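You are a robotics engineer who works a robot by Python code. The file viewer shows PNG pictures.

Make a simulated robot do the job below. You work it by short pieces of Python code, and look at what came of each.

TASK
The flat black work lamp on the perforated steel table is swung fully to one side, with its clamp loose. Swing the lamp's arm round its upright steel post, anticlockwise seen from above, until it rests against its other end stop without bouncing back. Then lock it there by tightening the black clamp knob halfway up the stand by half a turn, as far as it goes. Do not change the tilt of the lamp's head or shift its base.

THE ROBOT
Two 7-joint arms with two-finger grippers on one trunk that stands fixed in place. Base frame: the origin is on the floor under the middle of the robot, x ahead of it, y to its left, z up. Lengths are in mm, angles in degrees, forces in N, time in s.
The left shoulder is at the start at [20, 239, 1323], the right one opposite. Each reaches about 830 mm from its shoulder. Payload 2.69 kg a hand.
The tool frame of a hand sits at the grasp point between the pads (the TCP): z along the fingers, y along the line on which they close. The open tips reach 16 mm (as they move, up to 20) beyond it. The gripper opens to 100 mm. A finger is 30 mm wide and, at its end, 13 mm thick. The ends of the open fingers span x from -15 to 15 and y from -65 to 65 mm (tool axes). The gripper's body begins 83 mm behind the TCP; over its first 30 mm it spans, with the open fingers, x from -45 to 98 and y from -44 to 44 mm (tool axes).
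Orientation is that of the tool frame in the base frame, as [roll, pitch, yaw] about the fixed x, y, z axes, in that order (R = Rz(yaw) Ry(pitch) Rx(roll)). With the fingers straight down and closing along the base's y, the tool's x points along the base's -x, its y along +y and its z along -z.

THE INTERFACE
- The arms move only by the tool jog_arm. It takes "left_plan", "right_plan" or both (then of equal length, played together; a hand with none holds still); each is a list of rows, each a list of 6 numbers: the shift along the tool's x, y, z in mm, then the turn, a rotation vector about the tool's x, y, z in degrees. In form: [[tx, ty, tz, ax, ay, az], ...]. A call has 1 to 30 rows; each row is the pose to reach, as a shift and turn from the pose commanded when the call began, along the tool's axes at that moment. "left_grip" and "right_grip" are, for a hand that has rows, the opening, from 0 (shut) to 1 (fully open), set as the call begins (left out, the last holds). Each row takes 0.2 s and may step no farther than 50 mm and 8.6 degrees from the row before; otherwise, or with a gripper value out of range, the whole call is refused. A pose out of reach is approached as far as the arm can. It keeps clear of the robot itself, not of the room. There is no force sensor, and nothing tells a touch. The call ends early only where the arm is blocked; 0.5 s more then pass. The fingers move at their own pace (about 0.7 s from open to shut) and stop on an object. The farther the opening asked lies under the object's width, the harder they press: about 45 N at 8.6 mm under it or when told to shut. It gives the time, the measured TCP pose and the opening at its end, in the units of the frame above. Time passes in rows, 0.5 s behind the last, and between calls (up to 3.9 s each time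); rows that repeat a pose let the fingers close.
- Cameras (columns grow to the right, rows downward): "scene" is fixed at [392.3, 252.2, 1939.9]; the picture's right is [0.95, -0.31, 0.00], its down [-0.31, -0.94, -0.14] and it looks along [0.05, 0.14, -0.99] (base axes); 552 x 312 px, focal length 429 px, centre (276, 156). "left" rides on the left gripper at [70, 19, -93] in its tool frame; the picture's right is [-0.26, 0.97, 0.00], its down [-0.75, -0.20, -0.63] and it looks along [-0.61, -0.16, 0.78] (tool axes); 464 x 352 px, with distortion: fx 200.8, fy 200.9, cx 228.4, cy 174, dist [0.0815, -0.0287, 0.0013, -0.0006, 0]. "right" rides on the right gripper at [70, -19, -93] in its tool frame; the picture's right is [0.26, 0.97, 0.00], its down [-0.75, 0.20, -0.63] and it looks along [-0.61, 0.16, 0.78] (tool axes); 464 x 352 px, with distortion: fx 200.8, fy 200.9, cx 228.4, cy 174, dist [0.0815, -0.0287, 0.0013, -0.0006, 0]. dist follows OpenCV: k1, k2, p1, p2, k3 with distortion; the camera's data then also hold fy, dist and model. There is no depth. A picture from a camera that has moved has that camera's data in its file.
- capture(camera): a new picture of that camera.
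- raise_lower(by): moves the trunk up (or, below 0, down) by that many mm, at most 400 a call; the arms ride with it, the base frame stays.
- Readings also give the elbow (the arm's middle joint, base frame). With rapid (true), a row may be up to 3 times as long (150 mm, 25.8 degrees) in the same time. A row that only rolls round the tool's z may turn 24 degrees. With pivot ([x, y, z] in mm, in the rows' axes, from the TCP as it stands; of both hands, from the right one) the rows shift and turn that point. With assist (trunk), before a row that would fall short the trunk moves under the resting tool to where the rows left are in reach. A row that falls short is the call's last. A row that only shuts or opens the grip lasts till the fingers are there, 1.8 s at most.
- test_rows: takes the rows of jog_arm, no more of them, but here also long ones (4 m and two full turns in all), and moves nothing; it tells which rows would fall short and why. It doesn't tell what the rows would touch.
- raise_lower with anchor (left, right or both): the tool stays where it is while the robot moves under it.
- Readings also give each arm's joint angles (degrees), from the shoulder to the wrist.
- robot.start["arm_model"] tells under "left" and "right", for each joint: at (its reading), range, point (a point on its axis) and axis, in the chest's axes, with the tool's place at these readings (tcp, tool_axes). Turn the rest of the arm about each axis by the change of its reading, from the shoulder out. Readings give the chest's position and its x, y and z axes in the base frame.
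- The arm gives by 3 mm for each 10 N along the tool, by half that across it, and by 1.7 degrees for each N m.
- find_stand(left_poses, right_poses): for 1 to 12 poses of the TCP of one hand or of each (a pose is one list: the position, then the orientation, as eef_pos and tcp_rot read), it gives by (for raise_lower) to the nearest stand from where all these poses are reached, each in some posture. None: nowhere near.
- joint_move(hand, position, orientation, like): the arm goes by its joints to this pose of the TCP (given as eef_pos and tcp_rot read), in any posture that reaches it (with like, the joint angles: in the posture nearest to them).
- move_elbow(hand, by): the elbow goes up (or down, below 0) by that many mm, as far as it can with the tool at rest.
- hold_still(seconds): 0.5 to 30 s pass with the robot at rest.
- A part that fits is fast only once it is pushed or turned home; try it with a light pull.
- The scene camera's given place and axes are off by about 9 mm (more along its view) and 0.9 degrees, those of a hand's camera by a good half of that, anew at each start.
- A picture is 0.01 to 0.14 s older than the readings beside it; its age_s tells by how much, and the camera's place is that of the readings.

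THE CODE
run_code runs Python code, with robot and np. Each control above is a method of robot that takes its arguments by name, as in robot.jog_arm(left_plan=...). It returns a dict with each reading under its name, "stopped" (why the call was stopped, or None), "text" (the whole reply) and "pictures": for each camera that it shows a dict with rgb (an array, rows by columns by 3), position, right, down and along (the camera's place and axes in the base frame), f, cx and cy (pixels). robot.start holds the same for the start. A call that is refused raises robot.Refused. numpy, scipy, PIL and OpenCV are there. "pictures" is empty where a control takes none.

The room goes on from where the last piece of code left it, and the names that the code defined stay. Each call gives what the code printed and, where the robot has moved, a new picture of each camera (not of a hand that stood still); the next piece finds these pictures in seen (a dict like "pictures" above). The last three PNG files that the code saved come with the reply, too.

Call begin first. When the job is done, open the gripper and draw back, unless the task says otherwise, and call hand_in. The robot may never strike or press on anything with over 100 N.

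Request:
begin()

```text
The code runs in /workdir/runs/start0.
time: 0.0
left_eef_pos: [341.0, 504.9, 1291.5]
left_tcp_rot: [-179.8, -0.1, 179.9]
left_width: 100.1
left_joint angles: [161.4, 5.7, -47.1, 101.9, 12.2, -61.2, -52.5]
left_elbow: [141.4, 290.9, 1619.6]
right_eef_pos: [361.3, 47.9, 1305.8]
right_tcp_rot: [-179.9, -0.1, -180.0]
right_width: 100.0
right_joint angles: [133.2, 5.2, 76.9, 93.2, 132.1, 81.8, -100.3]
right_elbow: [262.6, -240.6, 1543.1]
trunk travel left (down, up): [-550.0, 140.0]
chest position: [22.7, 0.1, 1323.7]
chest axes: [[0.9999, 0.0003, -0.0172], [-0.0003, 1.0, 0.0], [0.0172, 0.0001, 0.9999]]
at 0 s; pictures: scene, right, left
```

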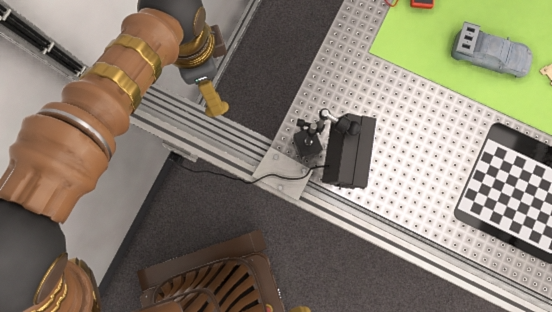

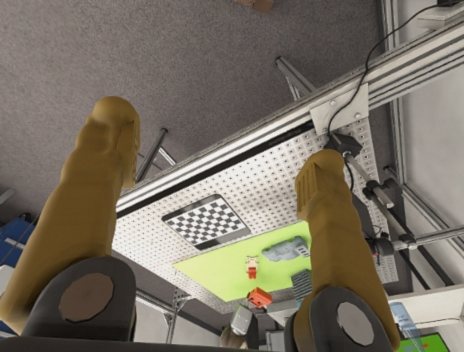

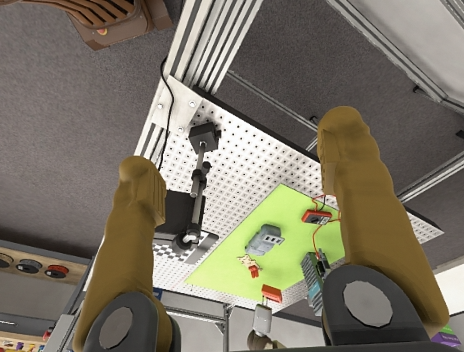

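```python
from PIL import Image
import cv2
print(robot.start.keys())
for k,p in robot.start['pictures'].items():
    print(k,{a:(b if a!='rgb' else b.shape) for a,b in p.items()})
print(robot.start['arm_model'])
def up(p,box,s,name):
    im=Image.fromarray(np.asarray(p['rgb']).astype(np.uint8)).crop(box)
    im=im.resize((im.width*s,im.height*s),Image.LANCZOS); im.save(name)
P=robot.start['pictures']
up(P['scene'],(250,80,410,220),6,'a.png')
up(P['left'],(130,100,290,280),5,'b.png')
up(P['right'],(300,110,464,290),5,'c.png')
```

```text
dict_keys(['stopped', 'text', 'time', 'left_eef_pos', 'left_tcp_rot', 'left_width', 'left_joint angles', 'left_elbow', 'right_eef_pos', 'right_tcp_rot', 'right_width', 'right_joint angles', 'right_elbow', 'trunk travel left (down, up)', 'chest position', 'chest axes', 'pictures', 'arm_model'])
scene {'position': array([ 392.3,  252.2, 1939.9]), 'right': array([ 0.9499, -0.3126,  0.    ]), 'down': array([-0.3093, -0.94  , -0.1442]), 'along': array([ 0.0451,  0.137 , -0.9895]), 'f': 428.6, 'cx': 276.0, 'cy': 156.0, 'age_s': 0.039, 'rgb': (312, 552, 3)}
right {'position': array([ 292.3,   29.6, 1399.3]), 'right': array([-2.591e-01,  9.659e-01, -9.000e-04]), 'down': array([0.7511, 0.202 , 0.6285]), 'along': array([ 0.6073,  0.1622, -0.7778]), 'f': 200.8, 'cx': 228.4, 'cy': 174.0, 'fy': 200.9, 'dist': array([ 0.0815, -0.0287,  0.0013, -0.0006,  0.    ]), 'model': 'radial', 'age_s': 0.047, 'rgb': (352, 464, 3)}
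left {'position': array([ 270.4,  524.2, 1385.7]), 'right': array([ 0.2578,  0.9662, -0.0029]), 'down': array([ 0.7493, -0.1981,  0.6319]), 'along': array([ 0.61  , -0.1651, -0.775 ]), 'f': 200.8, 'cx': 228.4, 'cy': 174.0, 'fy': 200.9, 'dist': array([ 0.0815, -0.0287,  0.0013, -0.0006,  0.    ]), 'model': 'radial', 'age_s': 0.047, 'rgb': (352, 464, 3)}
{'left': {'at': [161.37, 5.69, -47.15, 101.92, 12.21, -61.21, -52.47], 'range': [[-66.0, 170.0], [-23.0, 147.0], [-147.0, 147.0], [2.0, 144.0], [-164.0, 164.0], [-115.0, 115.0], [-172.0, 172.0]], 'point': [[-2.8, 169.7, 0.4], [-2.8, 238.7, 0.4], [26.3, 248.3, 92.1], [112.9, 292.3, 298.0], [177.9, 365.6, 279.5], [289.2, 505.9, 185.3], [291.2, 505.7, 130.4]], 'axis': [[0.0, -1.0, 0.0], [-0.953, 0.0, 0.303], [-0.3015, -0.0991, -0.9483], [-0.7191, 0.6767, 0.1579], [-0.5503, -0.6933, 0.4652], [0.7926, -0.6091, 0.0299], [-0.0348, 0.0037, 0.9994]], 'slides': [False, False, False, False, False, False, False], 'tcp': [296.4, 505.2, -19.6], 'tool_axes': [[-0.9994, -0.0001, -0.0348], [0.0001, 1.0, -0.0037], [0.0348, -0.0037, -0.9994]]}, 'right': {'at': [133.23, 5.23, 76.85, 93.19, 132.05, 81.76, -100.35], 'range': [[-66.0, 170.0], [-23.0, 147.0], [-147.0, 147.0], [2.0, 144.0], [-164.0, 164.0], [-115.0, 115.0], [-172.0, 172.0]], 'point': [[-2.8, -169.9, 0.4], [-2.8, -238.9, 0.4], [66.2, -247.7, 67.6], [233.8, -239.6, 221.3], [272.6, -148.0, 228.4], [309.5, 49.0, 200.1], [311.3, 48.8, 145.2]], 'axis': [[0.0, -1.0, 0.0], [0.6974, 0.0, -0.7166], [0.7137, -0.0912, 0.6945], [-0.6643, 0.2265, 0.7123], [0.1822, 0.9733, -0.1396], [-0.9832, 0.1792, -0.0336], [0.0337, -0.0025, -0.9994]], 'slides': [False, False, False, False, False, False, False], 'tcp': [316.4, 48.5, -4.8], 'tool_axes': [[-0.9994, -0.0004, -0.0337], [-0.0004, 1.0, -0.0025], [0.0337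, -0.0025, -0.9994]]}}
at 0 s; pictures: a.png, b.png, c.png
```

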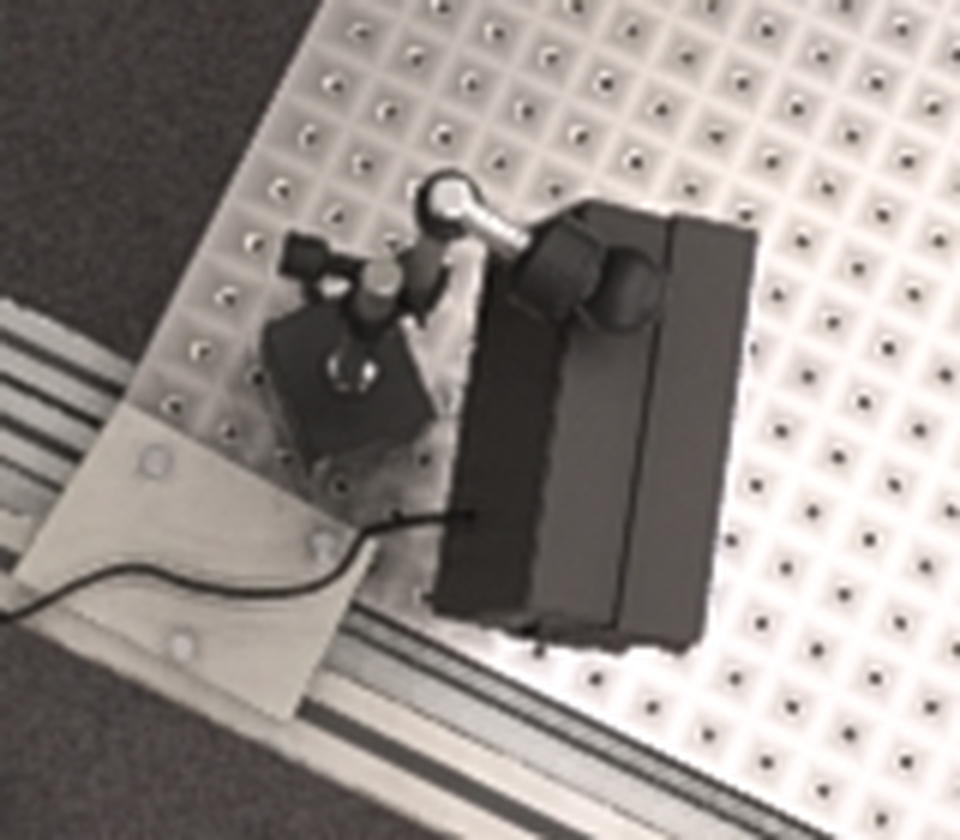

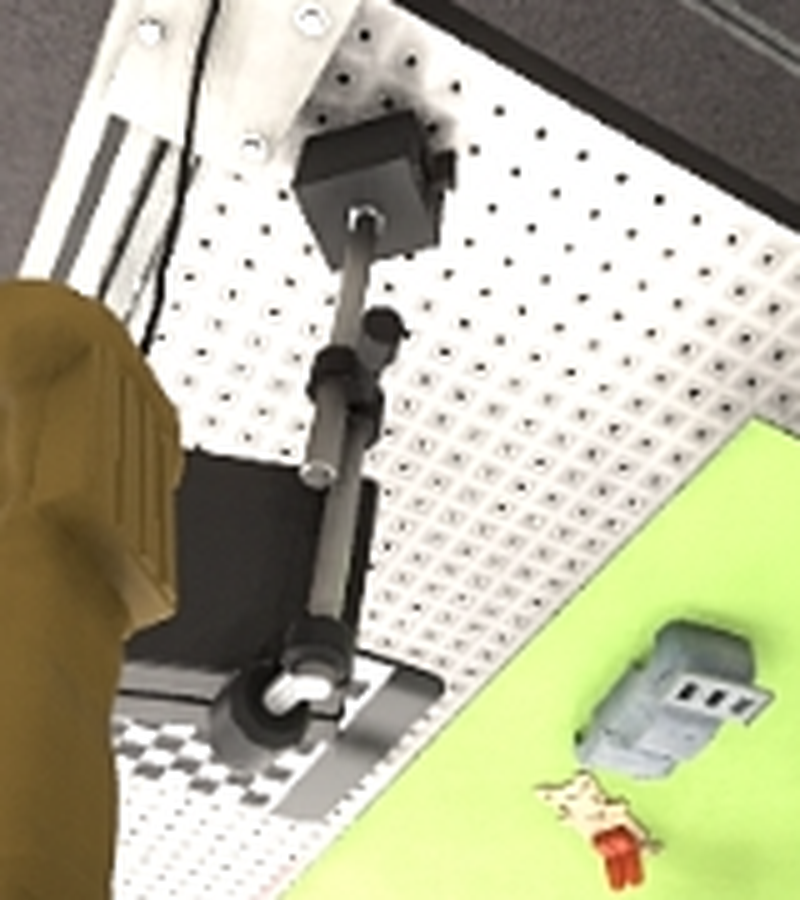

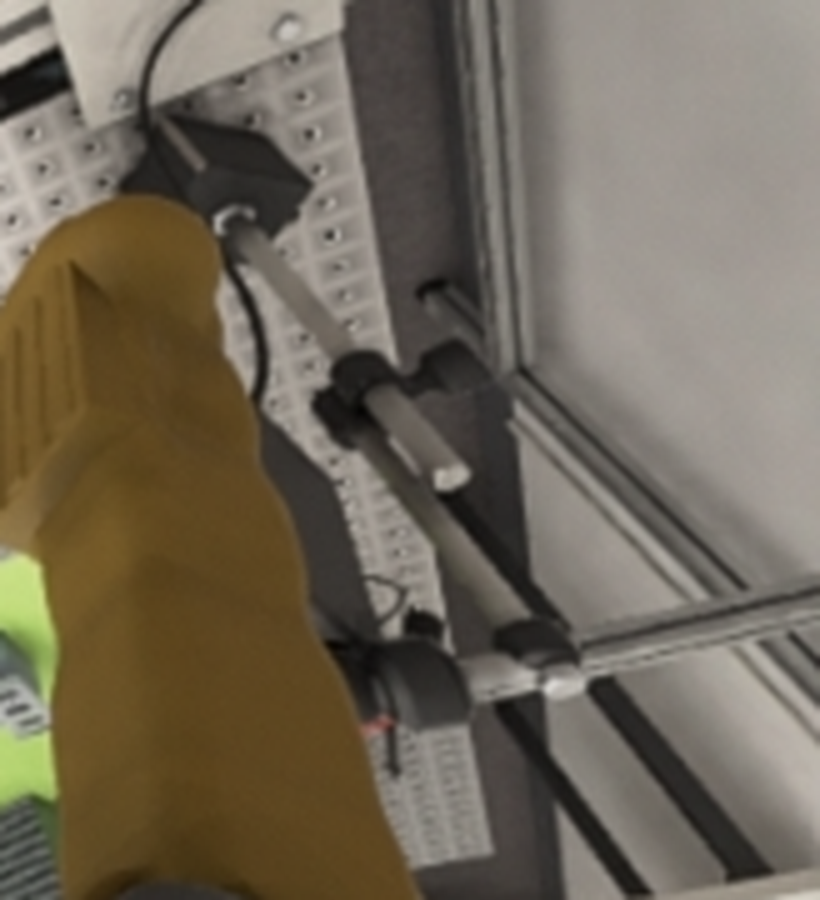

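```python
from scipy.spatial.transform import Rotation as Rot
np.set_printoptions(precision=1,suppress=True)
def ray(p,uv):
    u,v=uv
    if 'dist' in p:
        K=np.array([[p['f'],0,p['cx']],[0,p['fy'],p['cy']],[0,0,1]])
        x,y=cv2.undistortPoints(np.array([[[u,v]]],float),K,np.array(p['dist'],float))[0,0]
    else: x,y=(u-p['cx'])/p['f'],(v-p['cy'])/p['f']
    d=x*np.array(p['right'])+y*np.array(p['down'])+np.array(p['along'])
    return np.array(p['position'],float),d/np.linalg.norm(d)
def proj(p,X):
    X=np.atleast_2d(np.array(X,float))-p['position']
    c=np.stack([X@p['right'],X@p['down'],X@p['along']],1)
    x=c[:,0]/c[:,2];y=c[:,1]/c[:,2]
    if 'dist' in p:
        k1,k2,p1,p2,k3=p['dist'];r2=x*x+y*y;s=1+k1*r2+k2*r2*r2
        x,y=x*s+2*p1*x*y+p2*(r2+2*x*x),y*s+p1*(r2+2*y*y)+2*p2*x*y
    return np.stack([p['f']*x+p['cx'],p.get('fy',p['f'])*y+p['cy']],1)
def tri(obs):
    A=np.zeros((3,3));b=np.zeros(3);rs=[ray(p,uv) for p,uv in obs]
    for o,d in rs:
        M=np.eye(3)-np.outer(d,d);A+=M;b+=M@o
    X=np.linalg.solve(A,b)
    return X,np.array([np.linalg.norm(np.cross(X-o,d)) for o,d in rs])
def onz(p,uv,z):
    o,d=ray(p,uv);return o+d*(z-o[2])/d[2]
S=lambda x,y:(P['scene'],(250+x/6-.5,80+y/6-.5))
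L=lambda x,y:(P['left'],(130+x/5-.5,100+y/5-.5))
R=lambda x,y:(P['right'],(300+x/5-.5,110+y/5-.5))
print('post top',tri([S(382,273),L(318,473),R(450,473)]))
print('post foot',tri([S(352,372),L(366,218),R(236,220)]))
print('collar',tri([S(372,305),L(335,372),R(362,377)]))
print('knob',tri([S(303,255),L(382,328),R(452,365)]))
print('arm top',tri([S(452,195),L(315,685),R(562,683)]))
print('arm low',tri([S(420,290),L(360,410),R(340,415)]))
print('ball',tri([S(555,270),L(255,725),R(425,685)]))
print('screw',tri([S(155,461),L(312,20),R(288,28)]))
print('screw2',tri([S(325,545),L(252,146),R(124,99)]))
```

```text
post top (array([ 505.6,  399.2, 1126.9]), array([11. ,  4.6,  9.3]))
post foot (array([506.3, 398.7, 949.8]), array([13.5,  5.8, 10.2]))
collar (array([ 506.6,  399. , 1070.1]), array([11.8,  6.2,  8.4]))
knob (array([ 489.2,  424.2, 1072.7]), array([11.9,  5.6,  8.6]))
arm top (array([ 523. ,  402. , 1202.9]), array([9.1, 3.5, 8.2]))
arm low (array([ 525.4,  400.9, 1072.7]), array([10. ,  4.1,  8.1]))
ball (array([ 544.9,  372.2, 1197.6]), array([9.6, 3.9, 9. ]))
screw (array([423.5, 395.4, 899.3]), array([14.4,  5.6, 10.4]))
screw2 (array([478.7, 340.5, 896.5]), array([14.4,  6.7, 10.1]))
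at 0 s; pictures: none, as the robot has not moved
```

```python
def show(p,name,s=2,box=None,rot=False,gamma=1.0):
    a=np.asarray(p['rgb']).astype(np.uint8)
    if gamma!=1: a=(255*(a/255.)**gamma).astype(np.uint8)
    im=Image.fromarray(a)
    if box: im=im.crop(box)
    im=im.resize((int(im.width*s),int(im.height*s)),Image.BICUBIC)
    if rot: im=im.rotate(180)
    im.save(name)
show(P['scene'],'a.png',2.5);show(P['left'],'b.png',2.5,rot=True);show(P['right'],'c.png',2.5,rot=True)
```

```text
at 0 s; pictures: a.png, b.png, c.png
```

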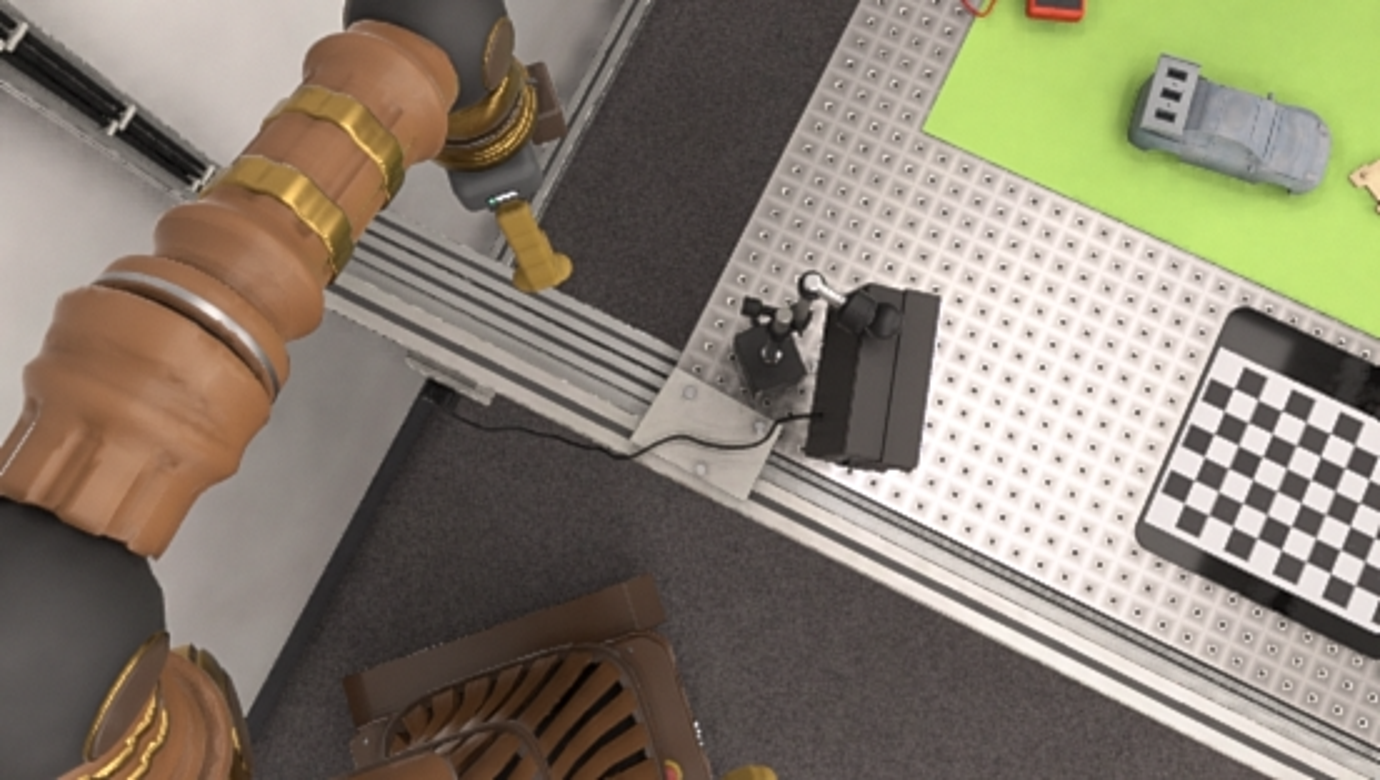

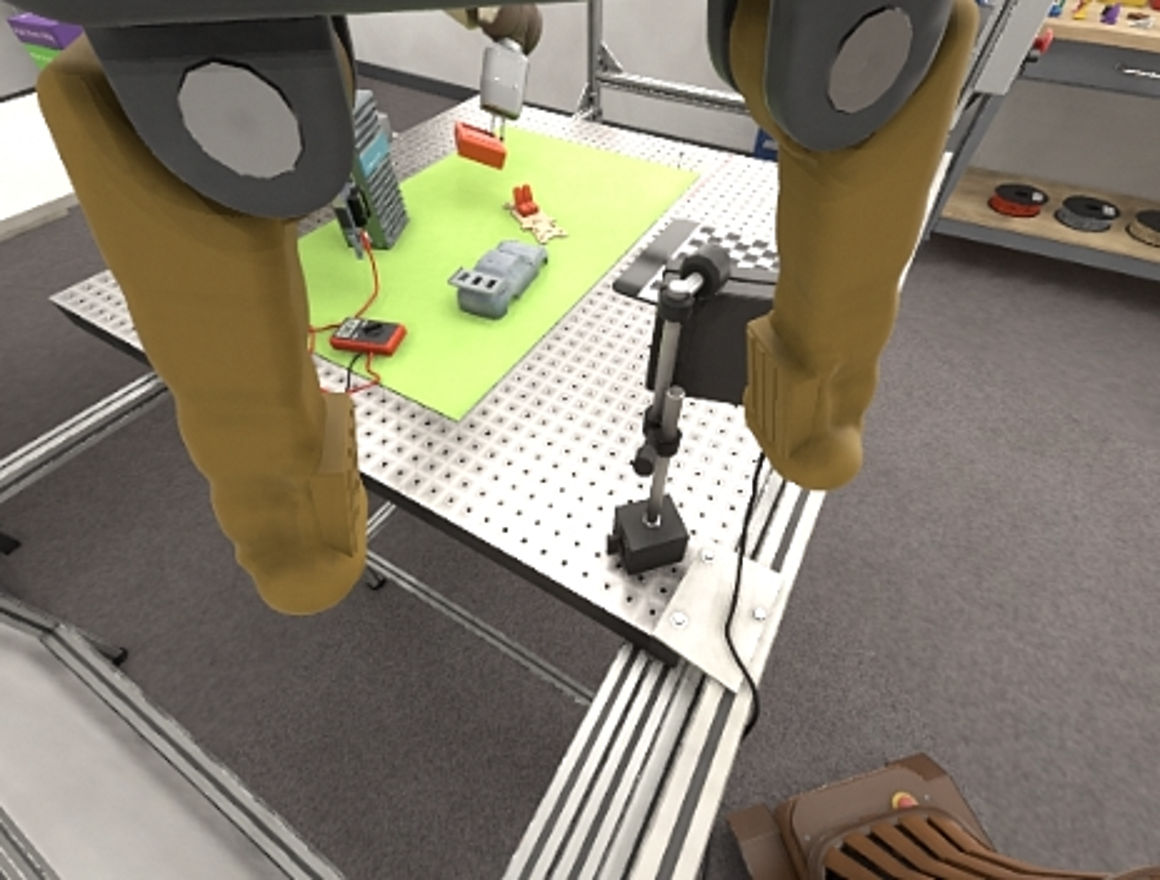

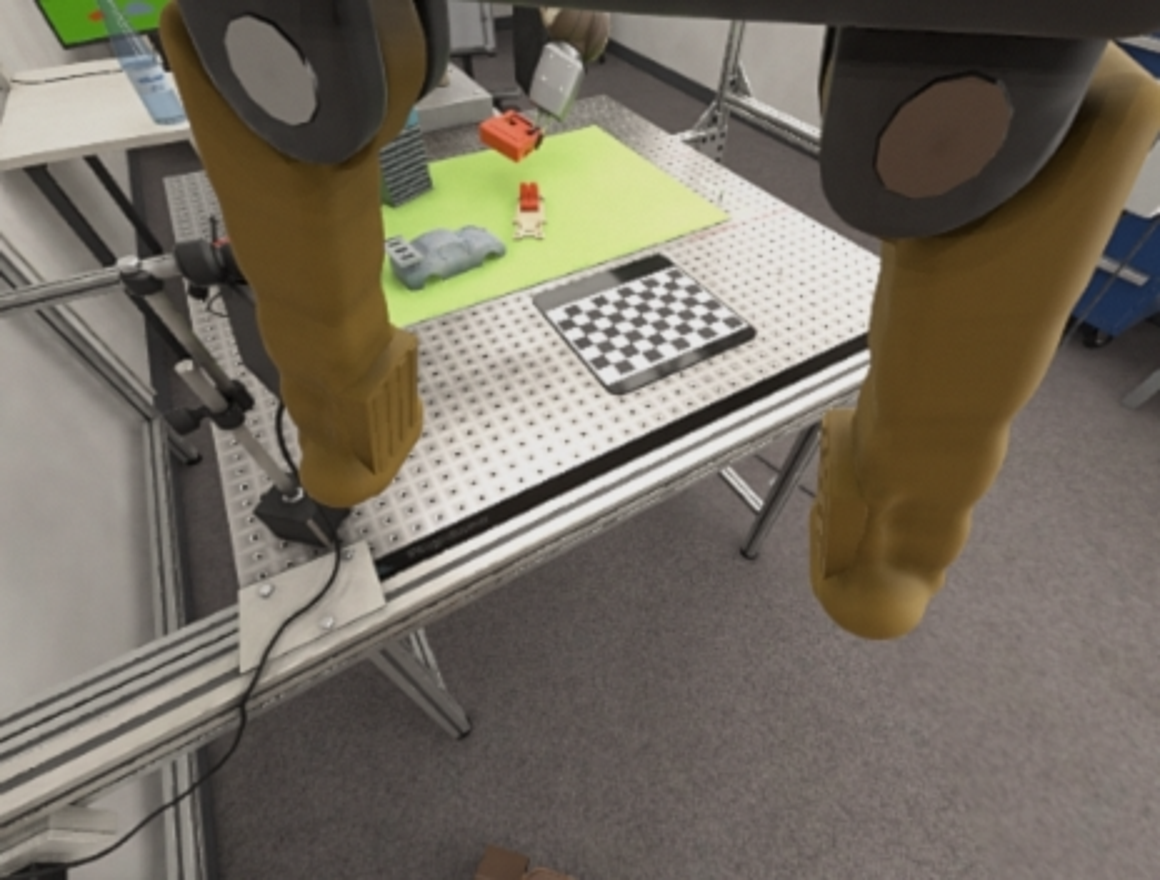

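```python
state=dict(robot.start)
def upd(r):
    for k,v in r.items():
        if k!='pictures': state[k]=v
    return r
def pose(h):
    return np.array(state[h+'_eef_pos'],float),Rot.from_euler('xyz',state[h+'_tcp_rot'],degrees=True)
cmd={h:pose(h) for h in('left','right')}
def rows_for(h,poses):
    p0,R0=cmd[h]
    return [list(map(float,np.r_[R0.inv().apply(np.array(p)-p0),(R0.inv()*Rr).as_rotvec(degrees=True)])) for p,Rr in poses]
def interp(a,b,step=25,astep=6):
    p0,R0=a;p1,R1=b;p1=np.array(p1,float)
    rv=(R0.inv()*R1).as_rotvec()
    n=int(max(1,np.ceil(np.linalg.norm(p1-p0)/step),np.ceil(np.degrees(np.linalg.norm(rv))/astep)))
    return [(p0+(p1-p0)*i/n,R0*Rot.from_rotvec(rv*i/n)) for i in range(1,n+1)]
def rep(h):
    p,Rr=pose(h);pc,Rc=cmd[h]
    print(h,'t',state['time'],'pos',p,'rot',np.array(state[h+'_tcp_rot']),'w',state[h+'_width'],'err',p-pc,(Rr*Rc.inv()).as_rotvec(degrees=True),'\n  j',np.array(state[h+'_joint angles']),'elbow',np.array(state[h+'_elbow']))
def play(h,poses,grip=None,quiet=False):
    r=None
    for i in range(0,len(poses),30):
        ch=poses[i:i+30]
        kw={h+'_plan':rows_for(h,ch)}
        if grip is not None: kw[h+'_grip']=grip
        r=upd(robot.jog_arm(**kw))
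        if r['stopped']:
            print('STOPPED',r['stopped']);print(r['text']);cmd[h]=pose(h);break
        cmd[h]=(np.array(ch[-1][0],float),ch[-1][1])
    if not quiet: rep(h)
    return r
def goto(h,p,Rr=None,grip=None,step=25,astep=6,quiet=False):
    if Rr is None: Rr=cmd[h][1]
    return play(h,interp(cmd[h],(p,Rr),step,astep),grip,quiet)
def test(h,poses):
    r=robot.test_rows(**{h+'_plan':rows_for(h,poses)});print(r['text']);return r
def Rzx(z,x):
    z=np.array(z,float);z/=np.linalg.norm(z);x=np.array(x,float);x=x-z*(x@z);x/=np.linalg.norm(x)
    return Rot.from_matrix(np.stack([x,np.cross(z,x),z],1))
def RZ(a): return Rot.from_euler('z',a,degrees=True)
def RY(a): return Rot.from_euler('y',a,degrees=True)
Rdown=Rzx([0,0,-1],[-1,0,0])
for uv in [(430,400),(250,730)]: print(onz(P['scene'],np.array(uv)/2.5,0))
for uv in [(330,290),(750,500),(1300,770)]: print(onz(P['scene'],np.array(uv)/2.5,890))
views=[]
tp=([385,440,1150],RZ(0)*RY(-20)*Rdown)
test('left',[tp])
```

```text
[ 23.7 651.8   0. ]
[-438.   190.5    0. ]
[128.6 606.9 890. ]
[461.9 276.2 890. ]
[ 872.7 -125.5  890. ]
every row is in reach
at 0 s; pictures: scene
```

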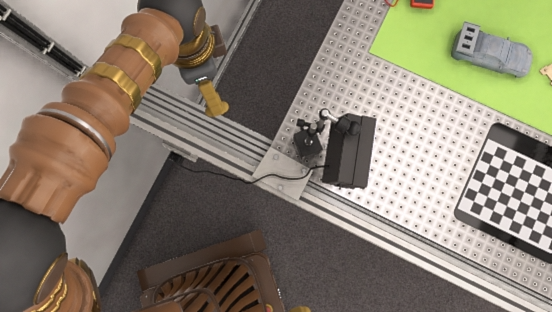

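```python
r=goto('left',*tp)
def snap(h,name=None,s=2.5,rot=True,gamma=0.7,box=None):
    r=robot.capture(camera=h);p=r['pictures'][h];p['hand']=h
    if h!='scene': p['pose']=pose(h)
    views.append(p)
    if name: show(p,name,s,rot=rot,gamma=gamma,box=box)
    print('view',len(views)-1)
    return p
snap('left','a.png');
```

```text
left t 3.0 pos [ 382.4  440.4 1150.5] rot [-179.9   20.2 -179.7] w 100.1 err [-2.6  0.4  0.5] [-0.1 -0.2  0.3] 
  j [161.9  21.7 -30.6 125.5  22.8 -11.7 -58.9] elbow [ 134.1  372.4 1596.8]
view 0
at 3 s; pictures: scene, left, a.png
```

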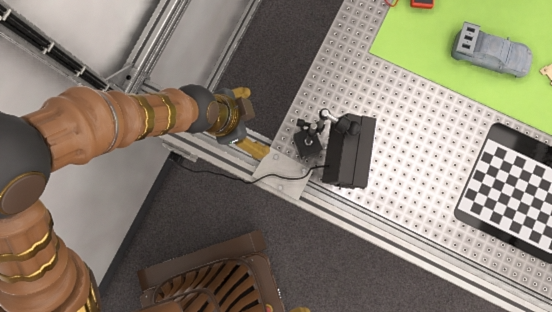

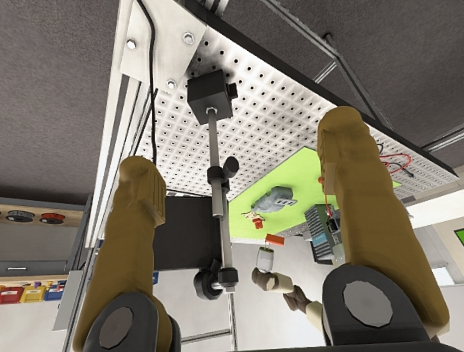

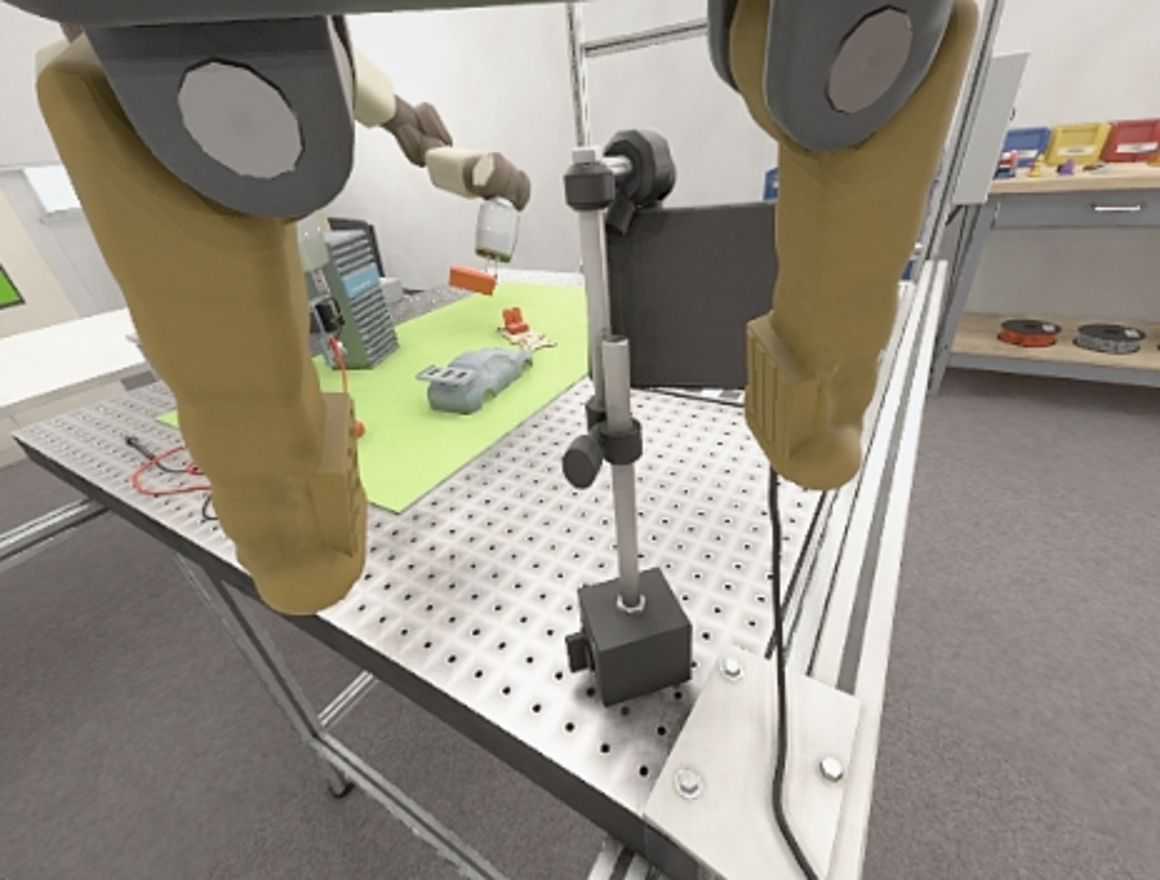

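```python
show(views[0],'a.png',6,box=(170,130,270,310),rot=True,gamma=0.6)
C=np.array([506,399,0.])
def orbit(ps,a,c=None):
    c=C if c is None else c
    return (c+RZ(a).apply(np.array(ps[0])-c),RZ(a)*ps[1])
base=(np.array([385,440,1150.]),RY(-20)*Rdown)
path=[orbit(base,a) for a in np.arange(-5,-56,-5)]
test('left',path)
path2=[orbit(base,a) for a in np.arange(5,66,5)]
test('left',path2)
```

```text
every row is in reach
every row is in reach
at 3 s; pictures: scene, a.png
```

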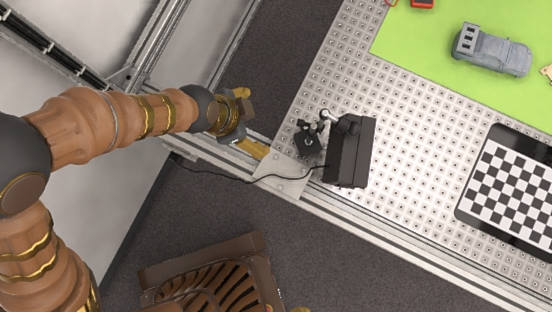

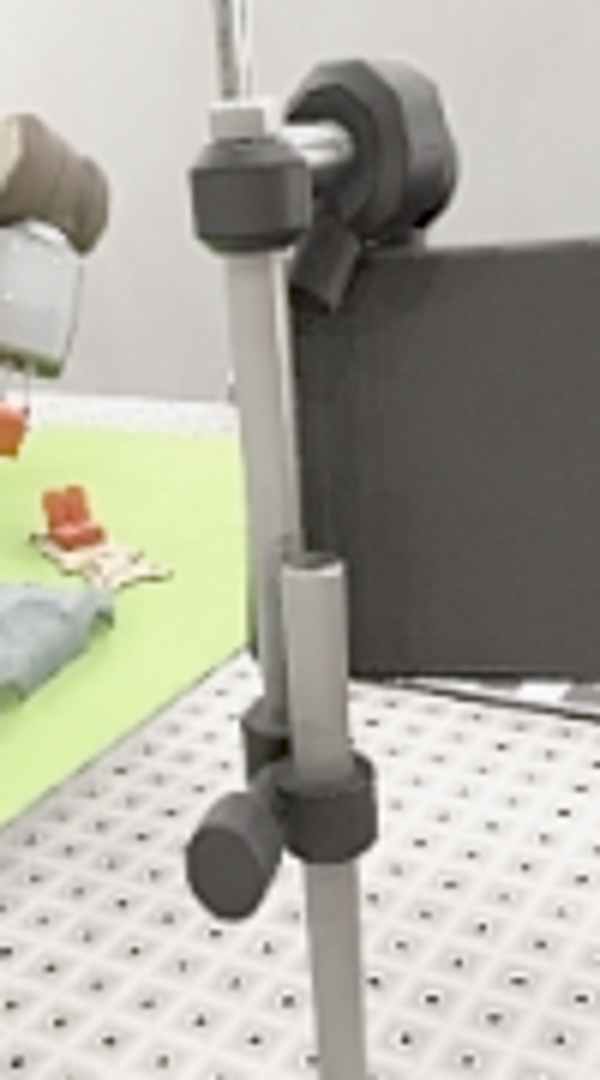

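```python
play('left',path[:5]);snap('left','a.png')
play('left',path[5:]);snap('left','b.png')
```

```text
left t 4.6 pos [ 412.2  486.7 1149.3] rot [-179.6   19.9  155.2] w 100.1 err [-1.5 -0.6 -0.7] [-0.3  0.2  0.1] 
  j [159.   32.2 -30.8 107.5  10.6 -29.2 -76.4] elbow [ 140.7  423.6 1561.8]
view 1
left t 7.1 pos [ 468.6  519.6 1150.4] rot [179.9  20.3 125.2] w 100.1 err [-1.6 -2.   0.4] [-0.2 -0.2  0.2] 
  j [145.9  41.9 -17.3  80.   -0.3 -52.5 -95. ] elbow [ 174.9  461.6 1502.9]
view 2
at 7 s; pictures: scene, left, a.png, b.png
```

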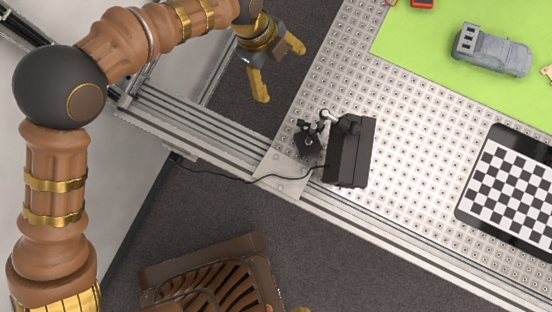

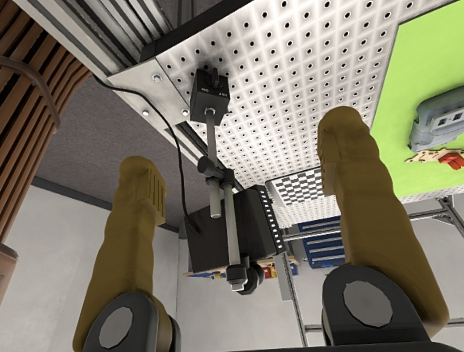

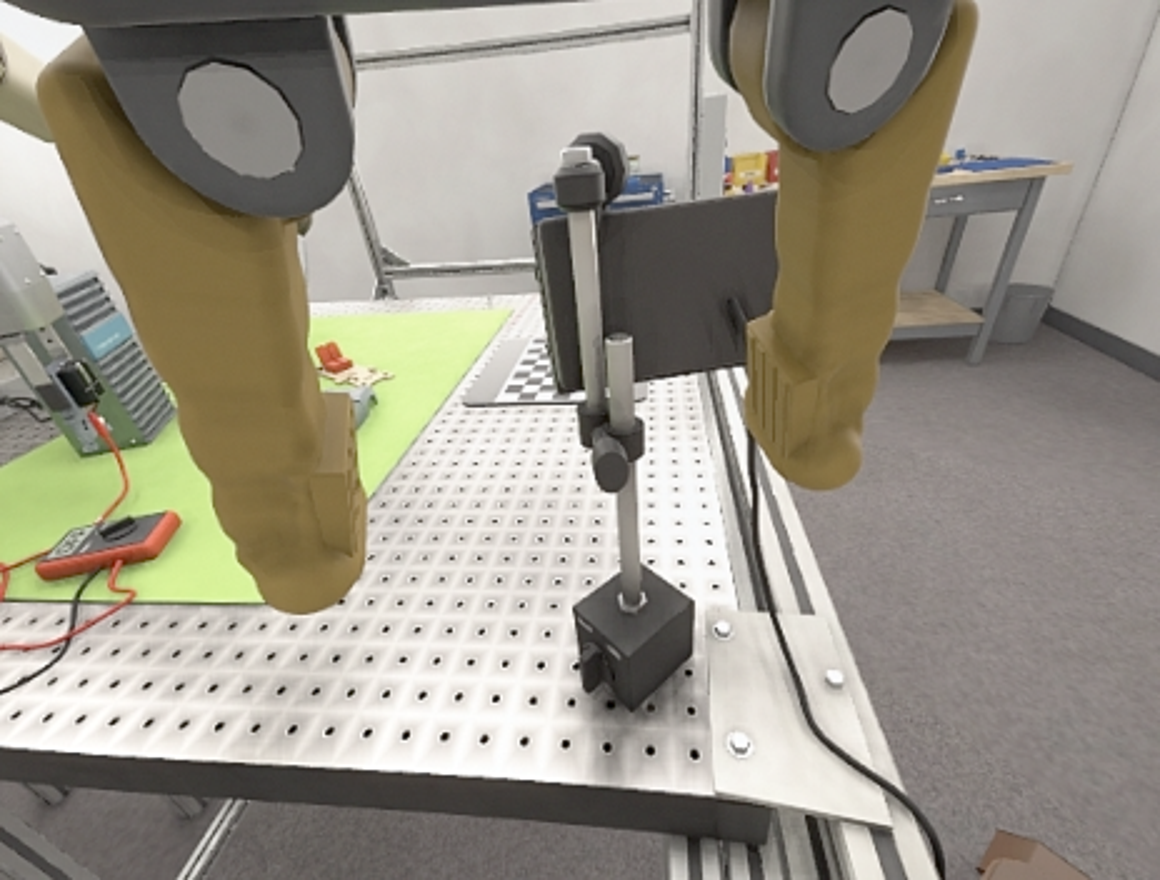

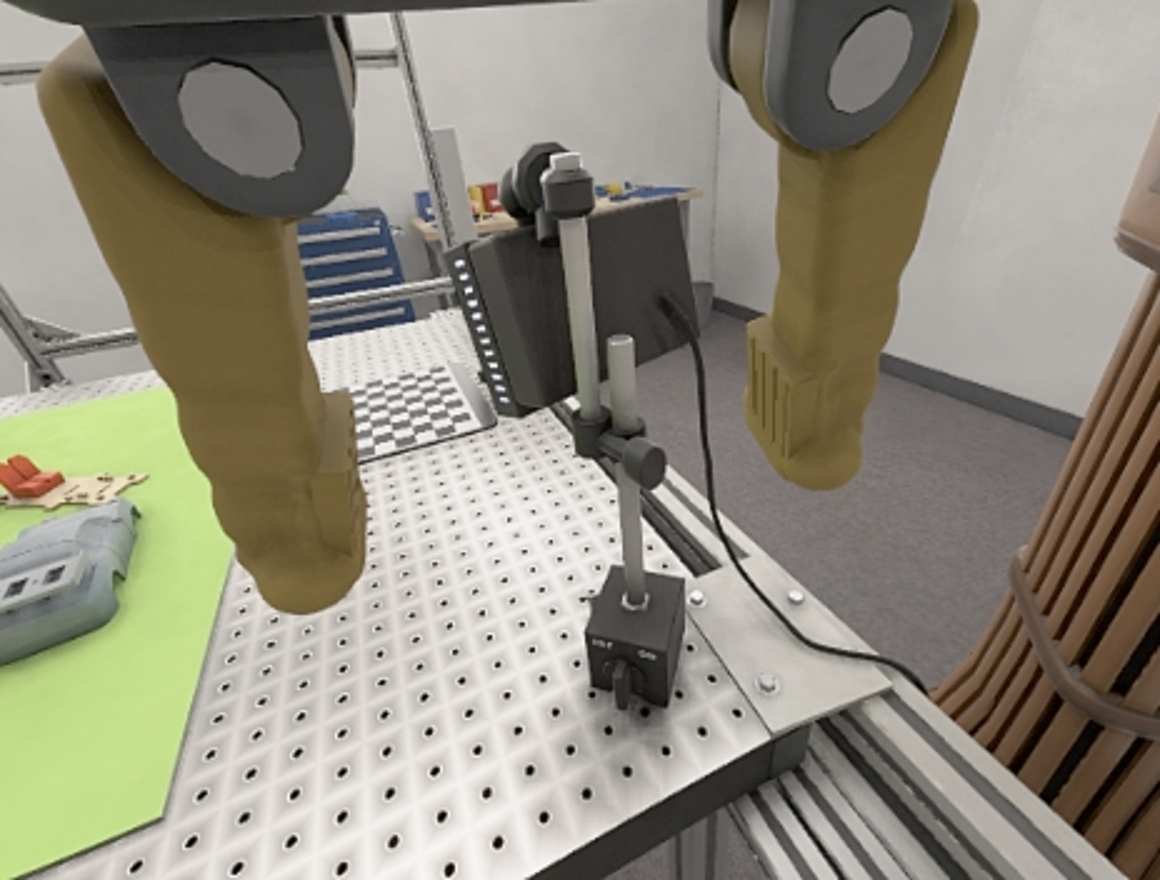

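```python
def V(i,x,y,s=2.5):  # rotated full view coords
    return (views[i],(464-x/s-.5,352-y/s-.5))
print('post top',tri([V(0,615,341),V(1,620,338),V(2,621,341)]))
print('post foot',tri([V(0,630,603),V(1,632,601),V(2,636,601)]))
print('collar',tri([V(0,622,440),V(1,625,439),V(2,626,438)]))
print('knob face',tri([V(0,578,468),V(1,611,471),V(2,652,467)]))
print('arm top',tri([V(0,583,151),V(1,576,149),V(2,566,156)]))
print('arm collar top',tri([V(0,588,186),V(1,580,186),V(2,568,192)]))
print('arm collar low',tri([V(0,602,415),V(1,596,424),V(2,592,434)]))
print('screw',tri([V(0,688,783),V(1,740,743),V(2,767,683)]))
print('screw',tri([V(0,831,768),V(1,834,678),V(2,796,597)]))
print('screw',tri([V(0,731,667),V(1,722,629),V(2,697,598)]))
print('lamp top far corner',tri([V(2,676,199),S(440,608)]))
print('cable entry',tri([V(2,668,298),V(1,733,303)]), tri([V(2,668,298),V(1,733,303),S(470,516)]))
for i,n in zip(range(3),'abc'): show(views[i],n+'.png',12,box=(190,140,250,220),rot=True,gamma=0.5)
```

```text
post top (array([ 501. ,  398.2, 1132.1]), array([0.3, 0.7, 0.5]))
post foot (array([501.5, 398.7, 956.6]), array([0.2, 0.5, 0.5]))
collar (array([ 501.6,  397.5, 1078. ]), array([0.2, 0.7, 0.5]))
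knob face (array([ 480.1,  425.6, 1081.7]), array([0.4, 0.2, 0.5]))
arm top (array([ 517.5,  402.5, 1206.5]), array([0.5, 0.9, 0.5]))
arm collar top (array([ 518.8,  401.1, 1194. ]), array([0.5, 0.8, 0.4]))
arm collar low (array([ 518.3,  403.4, 1083.6]), array([2. , 1.2, 1.1]))
screw (array([419.1, 395. , 906.4]), array([0.6, 0.5, 0.7]))
screw (array([404.9, 319.5, 907.8]), array([0.1, 0.3, 0.2]))
screw (array([472.9, 341.3, 907.6]), array([0.3, 0.3, 0.1]))
lamp top far corner (array([ 496.5,  290.1, 1175.7]), array([4., 4.]))
cable entry (array([ 498.4,  318.5, 1128.7]), array([0.5, 0.5])) (array([ 507.2,  312.8, 1127.2]), array([ 7.3,  3.8, 10.9]))
at 7 s; pictures: a.png, b.png, c.png
```

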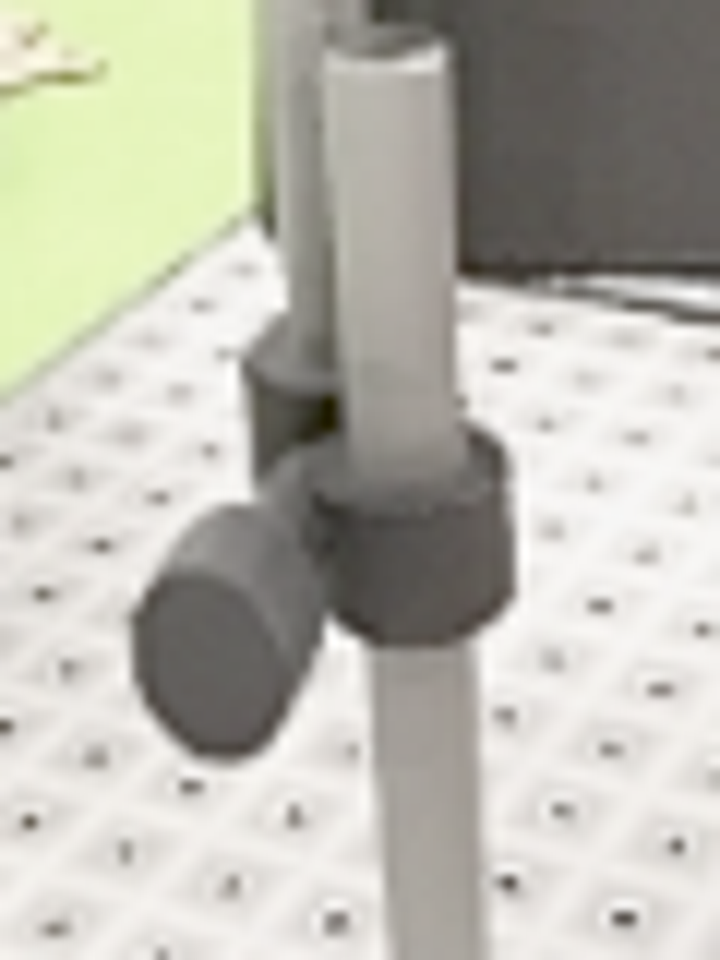

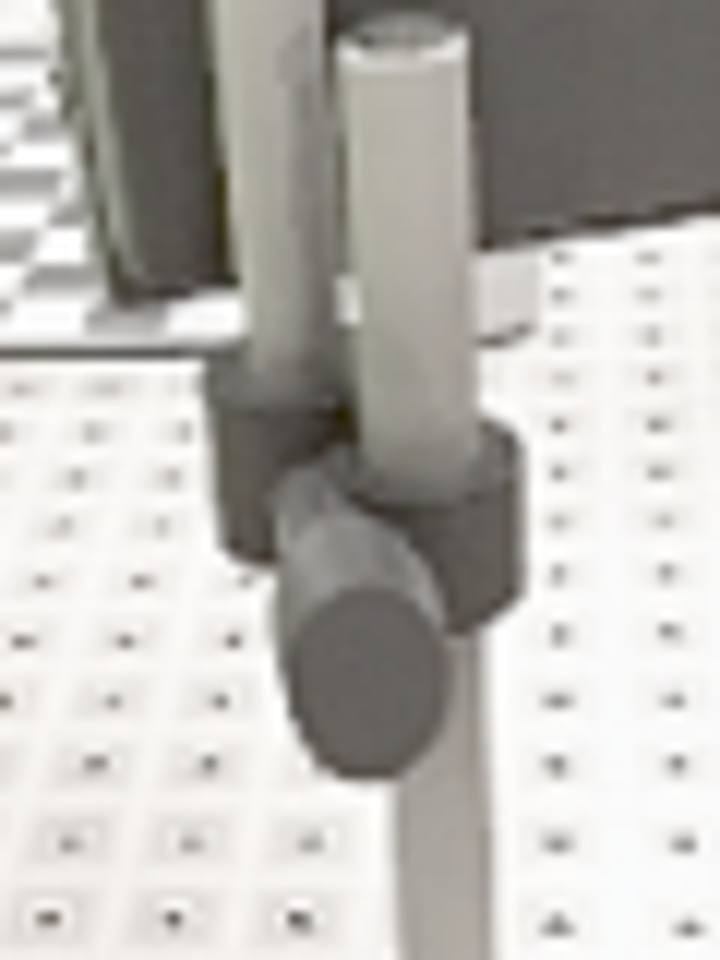

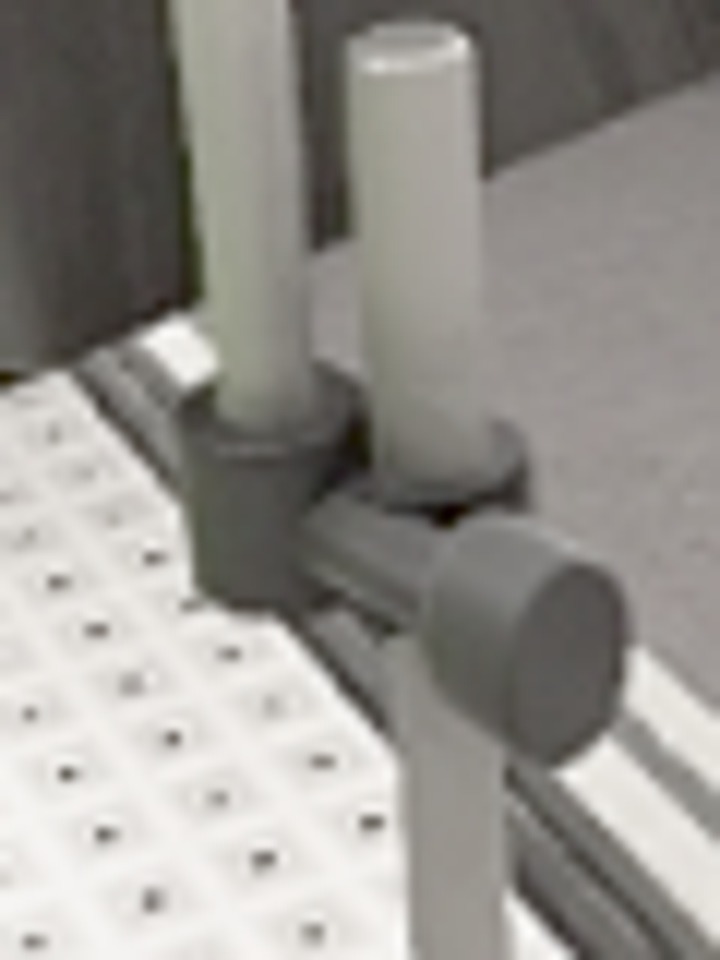

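```python
C=np.array([501.3,398.3,0.])
for s in [(440,608),(700,650),(755,232),(600,200),(490,255)]:
    print(s,onz(*S(*s),1170),onz(*S(*s),1090))
tp=([450,180,1190],RZ(55)*RY(-20)*Rdown)
test('right',[tp])
goto('right',*tp)
snap('right','a.png')
```

```text
(440, 608) [ 493.4  289.5 1170. ] [ 503.9  293.4 1090. ]
(700, 650) [ 563.2  253.3 1170. ] [ 580.9  253.4 1090. ]
(755, 232) [ 622.9  368.5 1170. ] [ 646.9  380.6 1090. ]
(600, 200) [ 581.1  392.8 1170. ] [ 600.8  407.4 1090. ]
(490, 255) [ 543.4  387.1 1170. ] [ 559.1  401.1 1090. ]
every row is in reach
right t 10.4 pos [ 448.7  177.7 1191.2] rot [-179.8   19.9 -124.8] w 100.0 err [-1.3 -2.3  1.2] [-0.2 -0.1  0.1] 
  j [ 112.4   -8.1   75.8   78.8  104.4   60.9 -149.9] elbow [ 314.1 -165.6 1437.9]
view 3
at 10 s; pictures: scene, right, a.png
```

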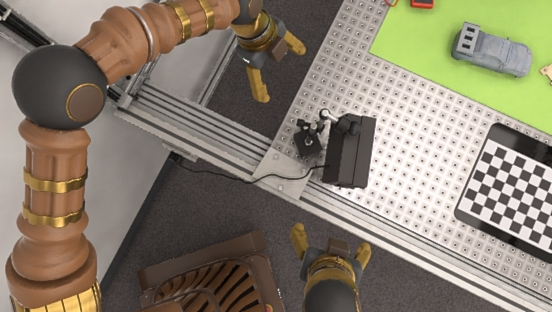

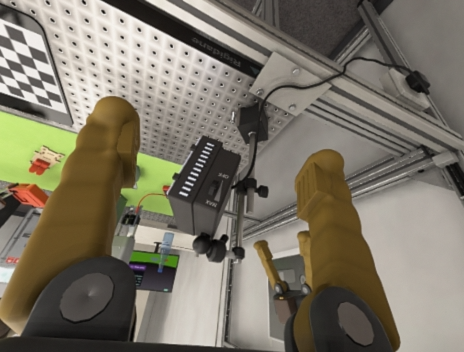

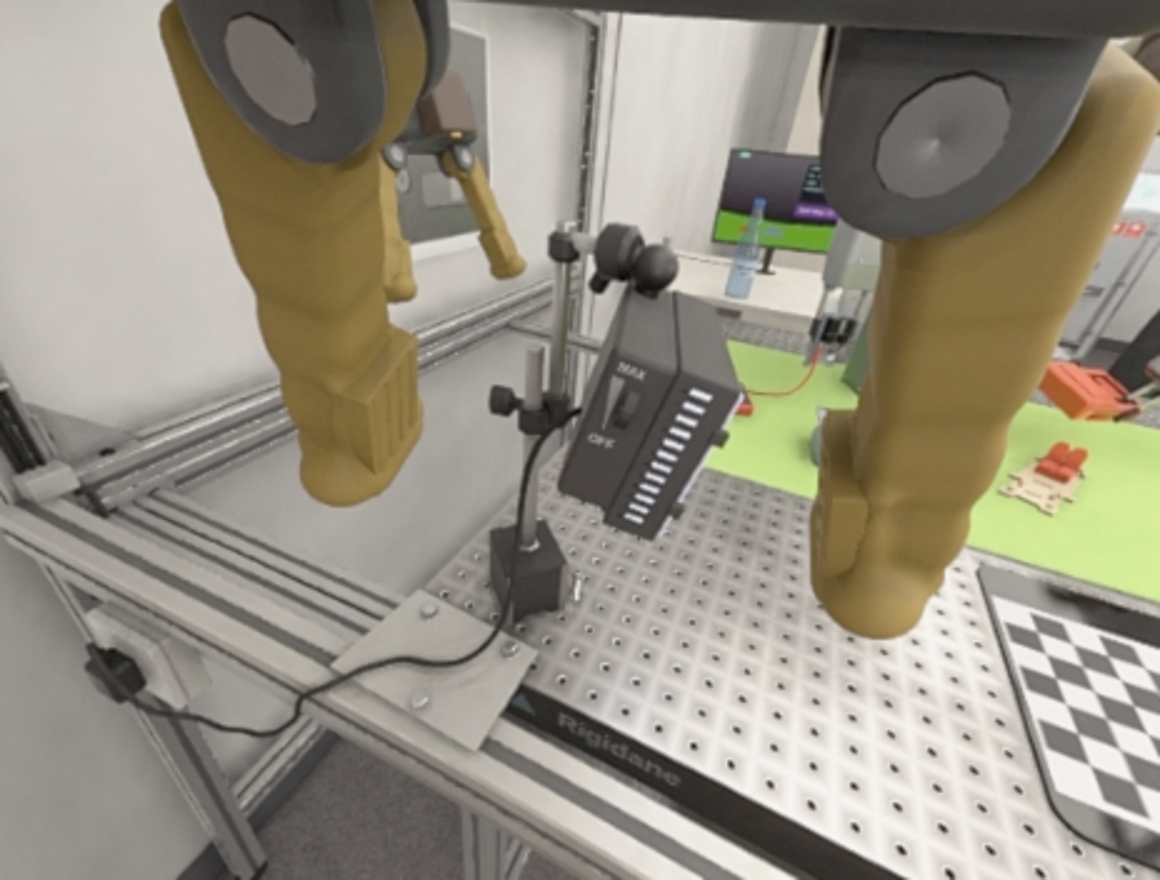

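```python
from scipy import ndimage as ndi
for h in('left','right'):
    p=P[h];p['hand']=h;p['pose']=(np.array(robot.start[h+'_eef_pos'],float),Rot.from_euler('xyz',robot.start[h+'_tcp_rot'],degrees=True))
def ortho(p,z,x0=380,x1=780,y0=200,y1=600,s=2):
    xs,ys=np.meshgrid(np.arange(x0,x1,1/s),np.arange(y1,y0,-1/s))
    X=np.stack([xs.ravel(),ys.ravel(),np.full(xs.size,z)],1)
    uv=proj(p,X).astype(np.float32)
    d=(X-p['position'])@p['along']; uv[d<30]=-10
    return cv2.remap(np.asarray(p['rgb']).astype(np.uint8),uv[:,0].reshape(xs.shape),uv[:,1].reshape(xs.shape),cv2.INTER_CUBIC)
ims=[ortho(v,899,s=1.5) for v in views]
Image.fromarray(np.vstack([np.hstack(ims[:2]),np.hstack(ims[2:])])).save('a.png')
for v in views:
    p,Rr=v['pose'];print(Rr.inv().apply(v['position']-p),np.round(Rr.inv().apply(v['along'])*1000),np.round(Rr.inv().apply(v['right'])*1000))
```

```text
[ 68.6  17.8 -92.2] [-608. -167.  776.] [-260.  966.    4.]
[ 70.2  19.1 -94.2] [-610. -163.  776.] [-258.  966.   -0.]
[ 70.4  19.2 -93.3] [-609. -162.  776.] [-259.  966.   -1.]
[ 70.7 -17.9 -90.7] [-609.  161.  777.] [257. 967.   1.]
at 10 s; pictures: a.png
```

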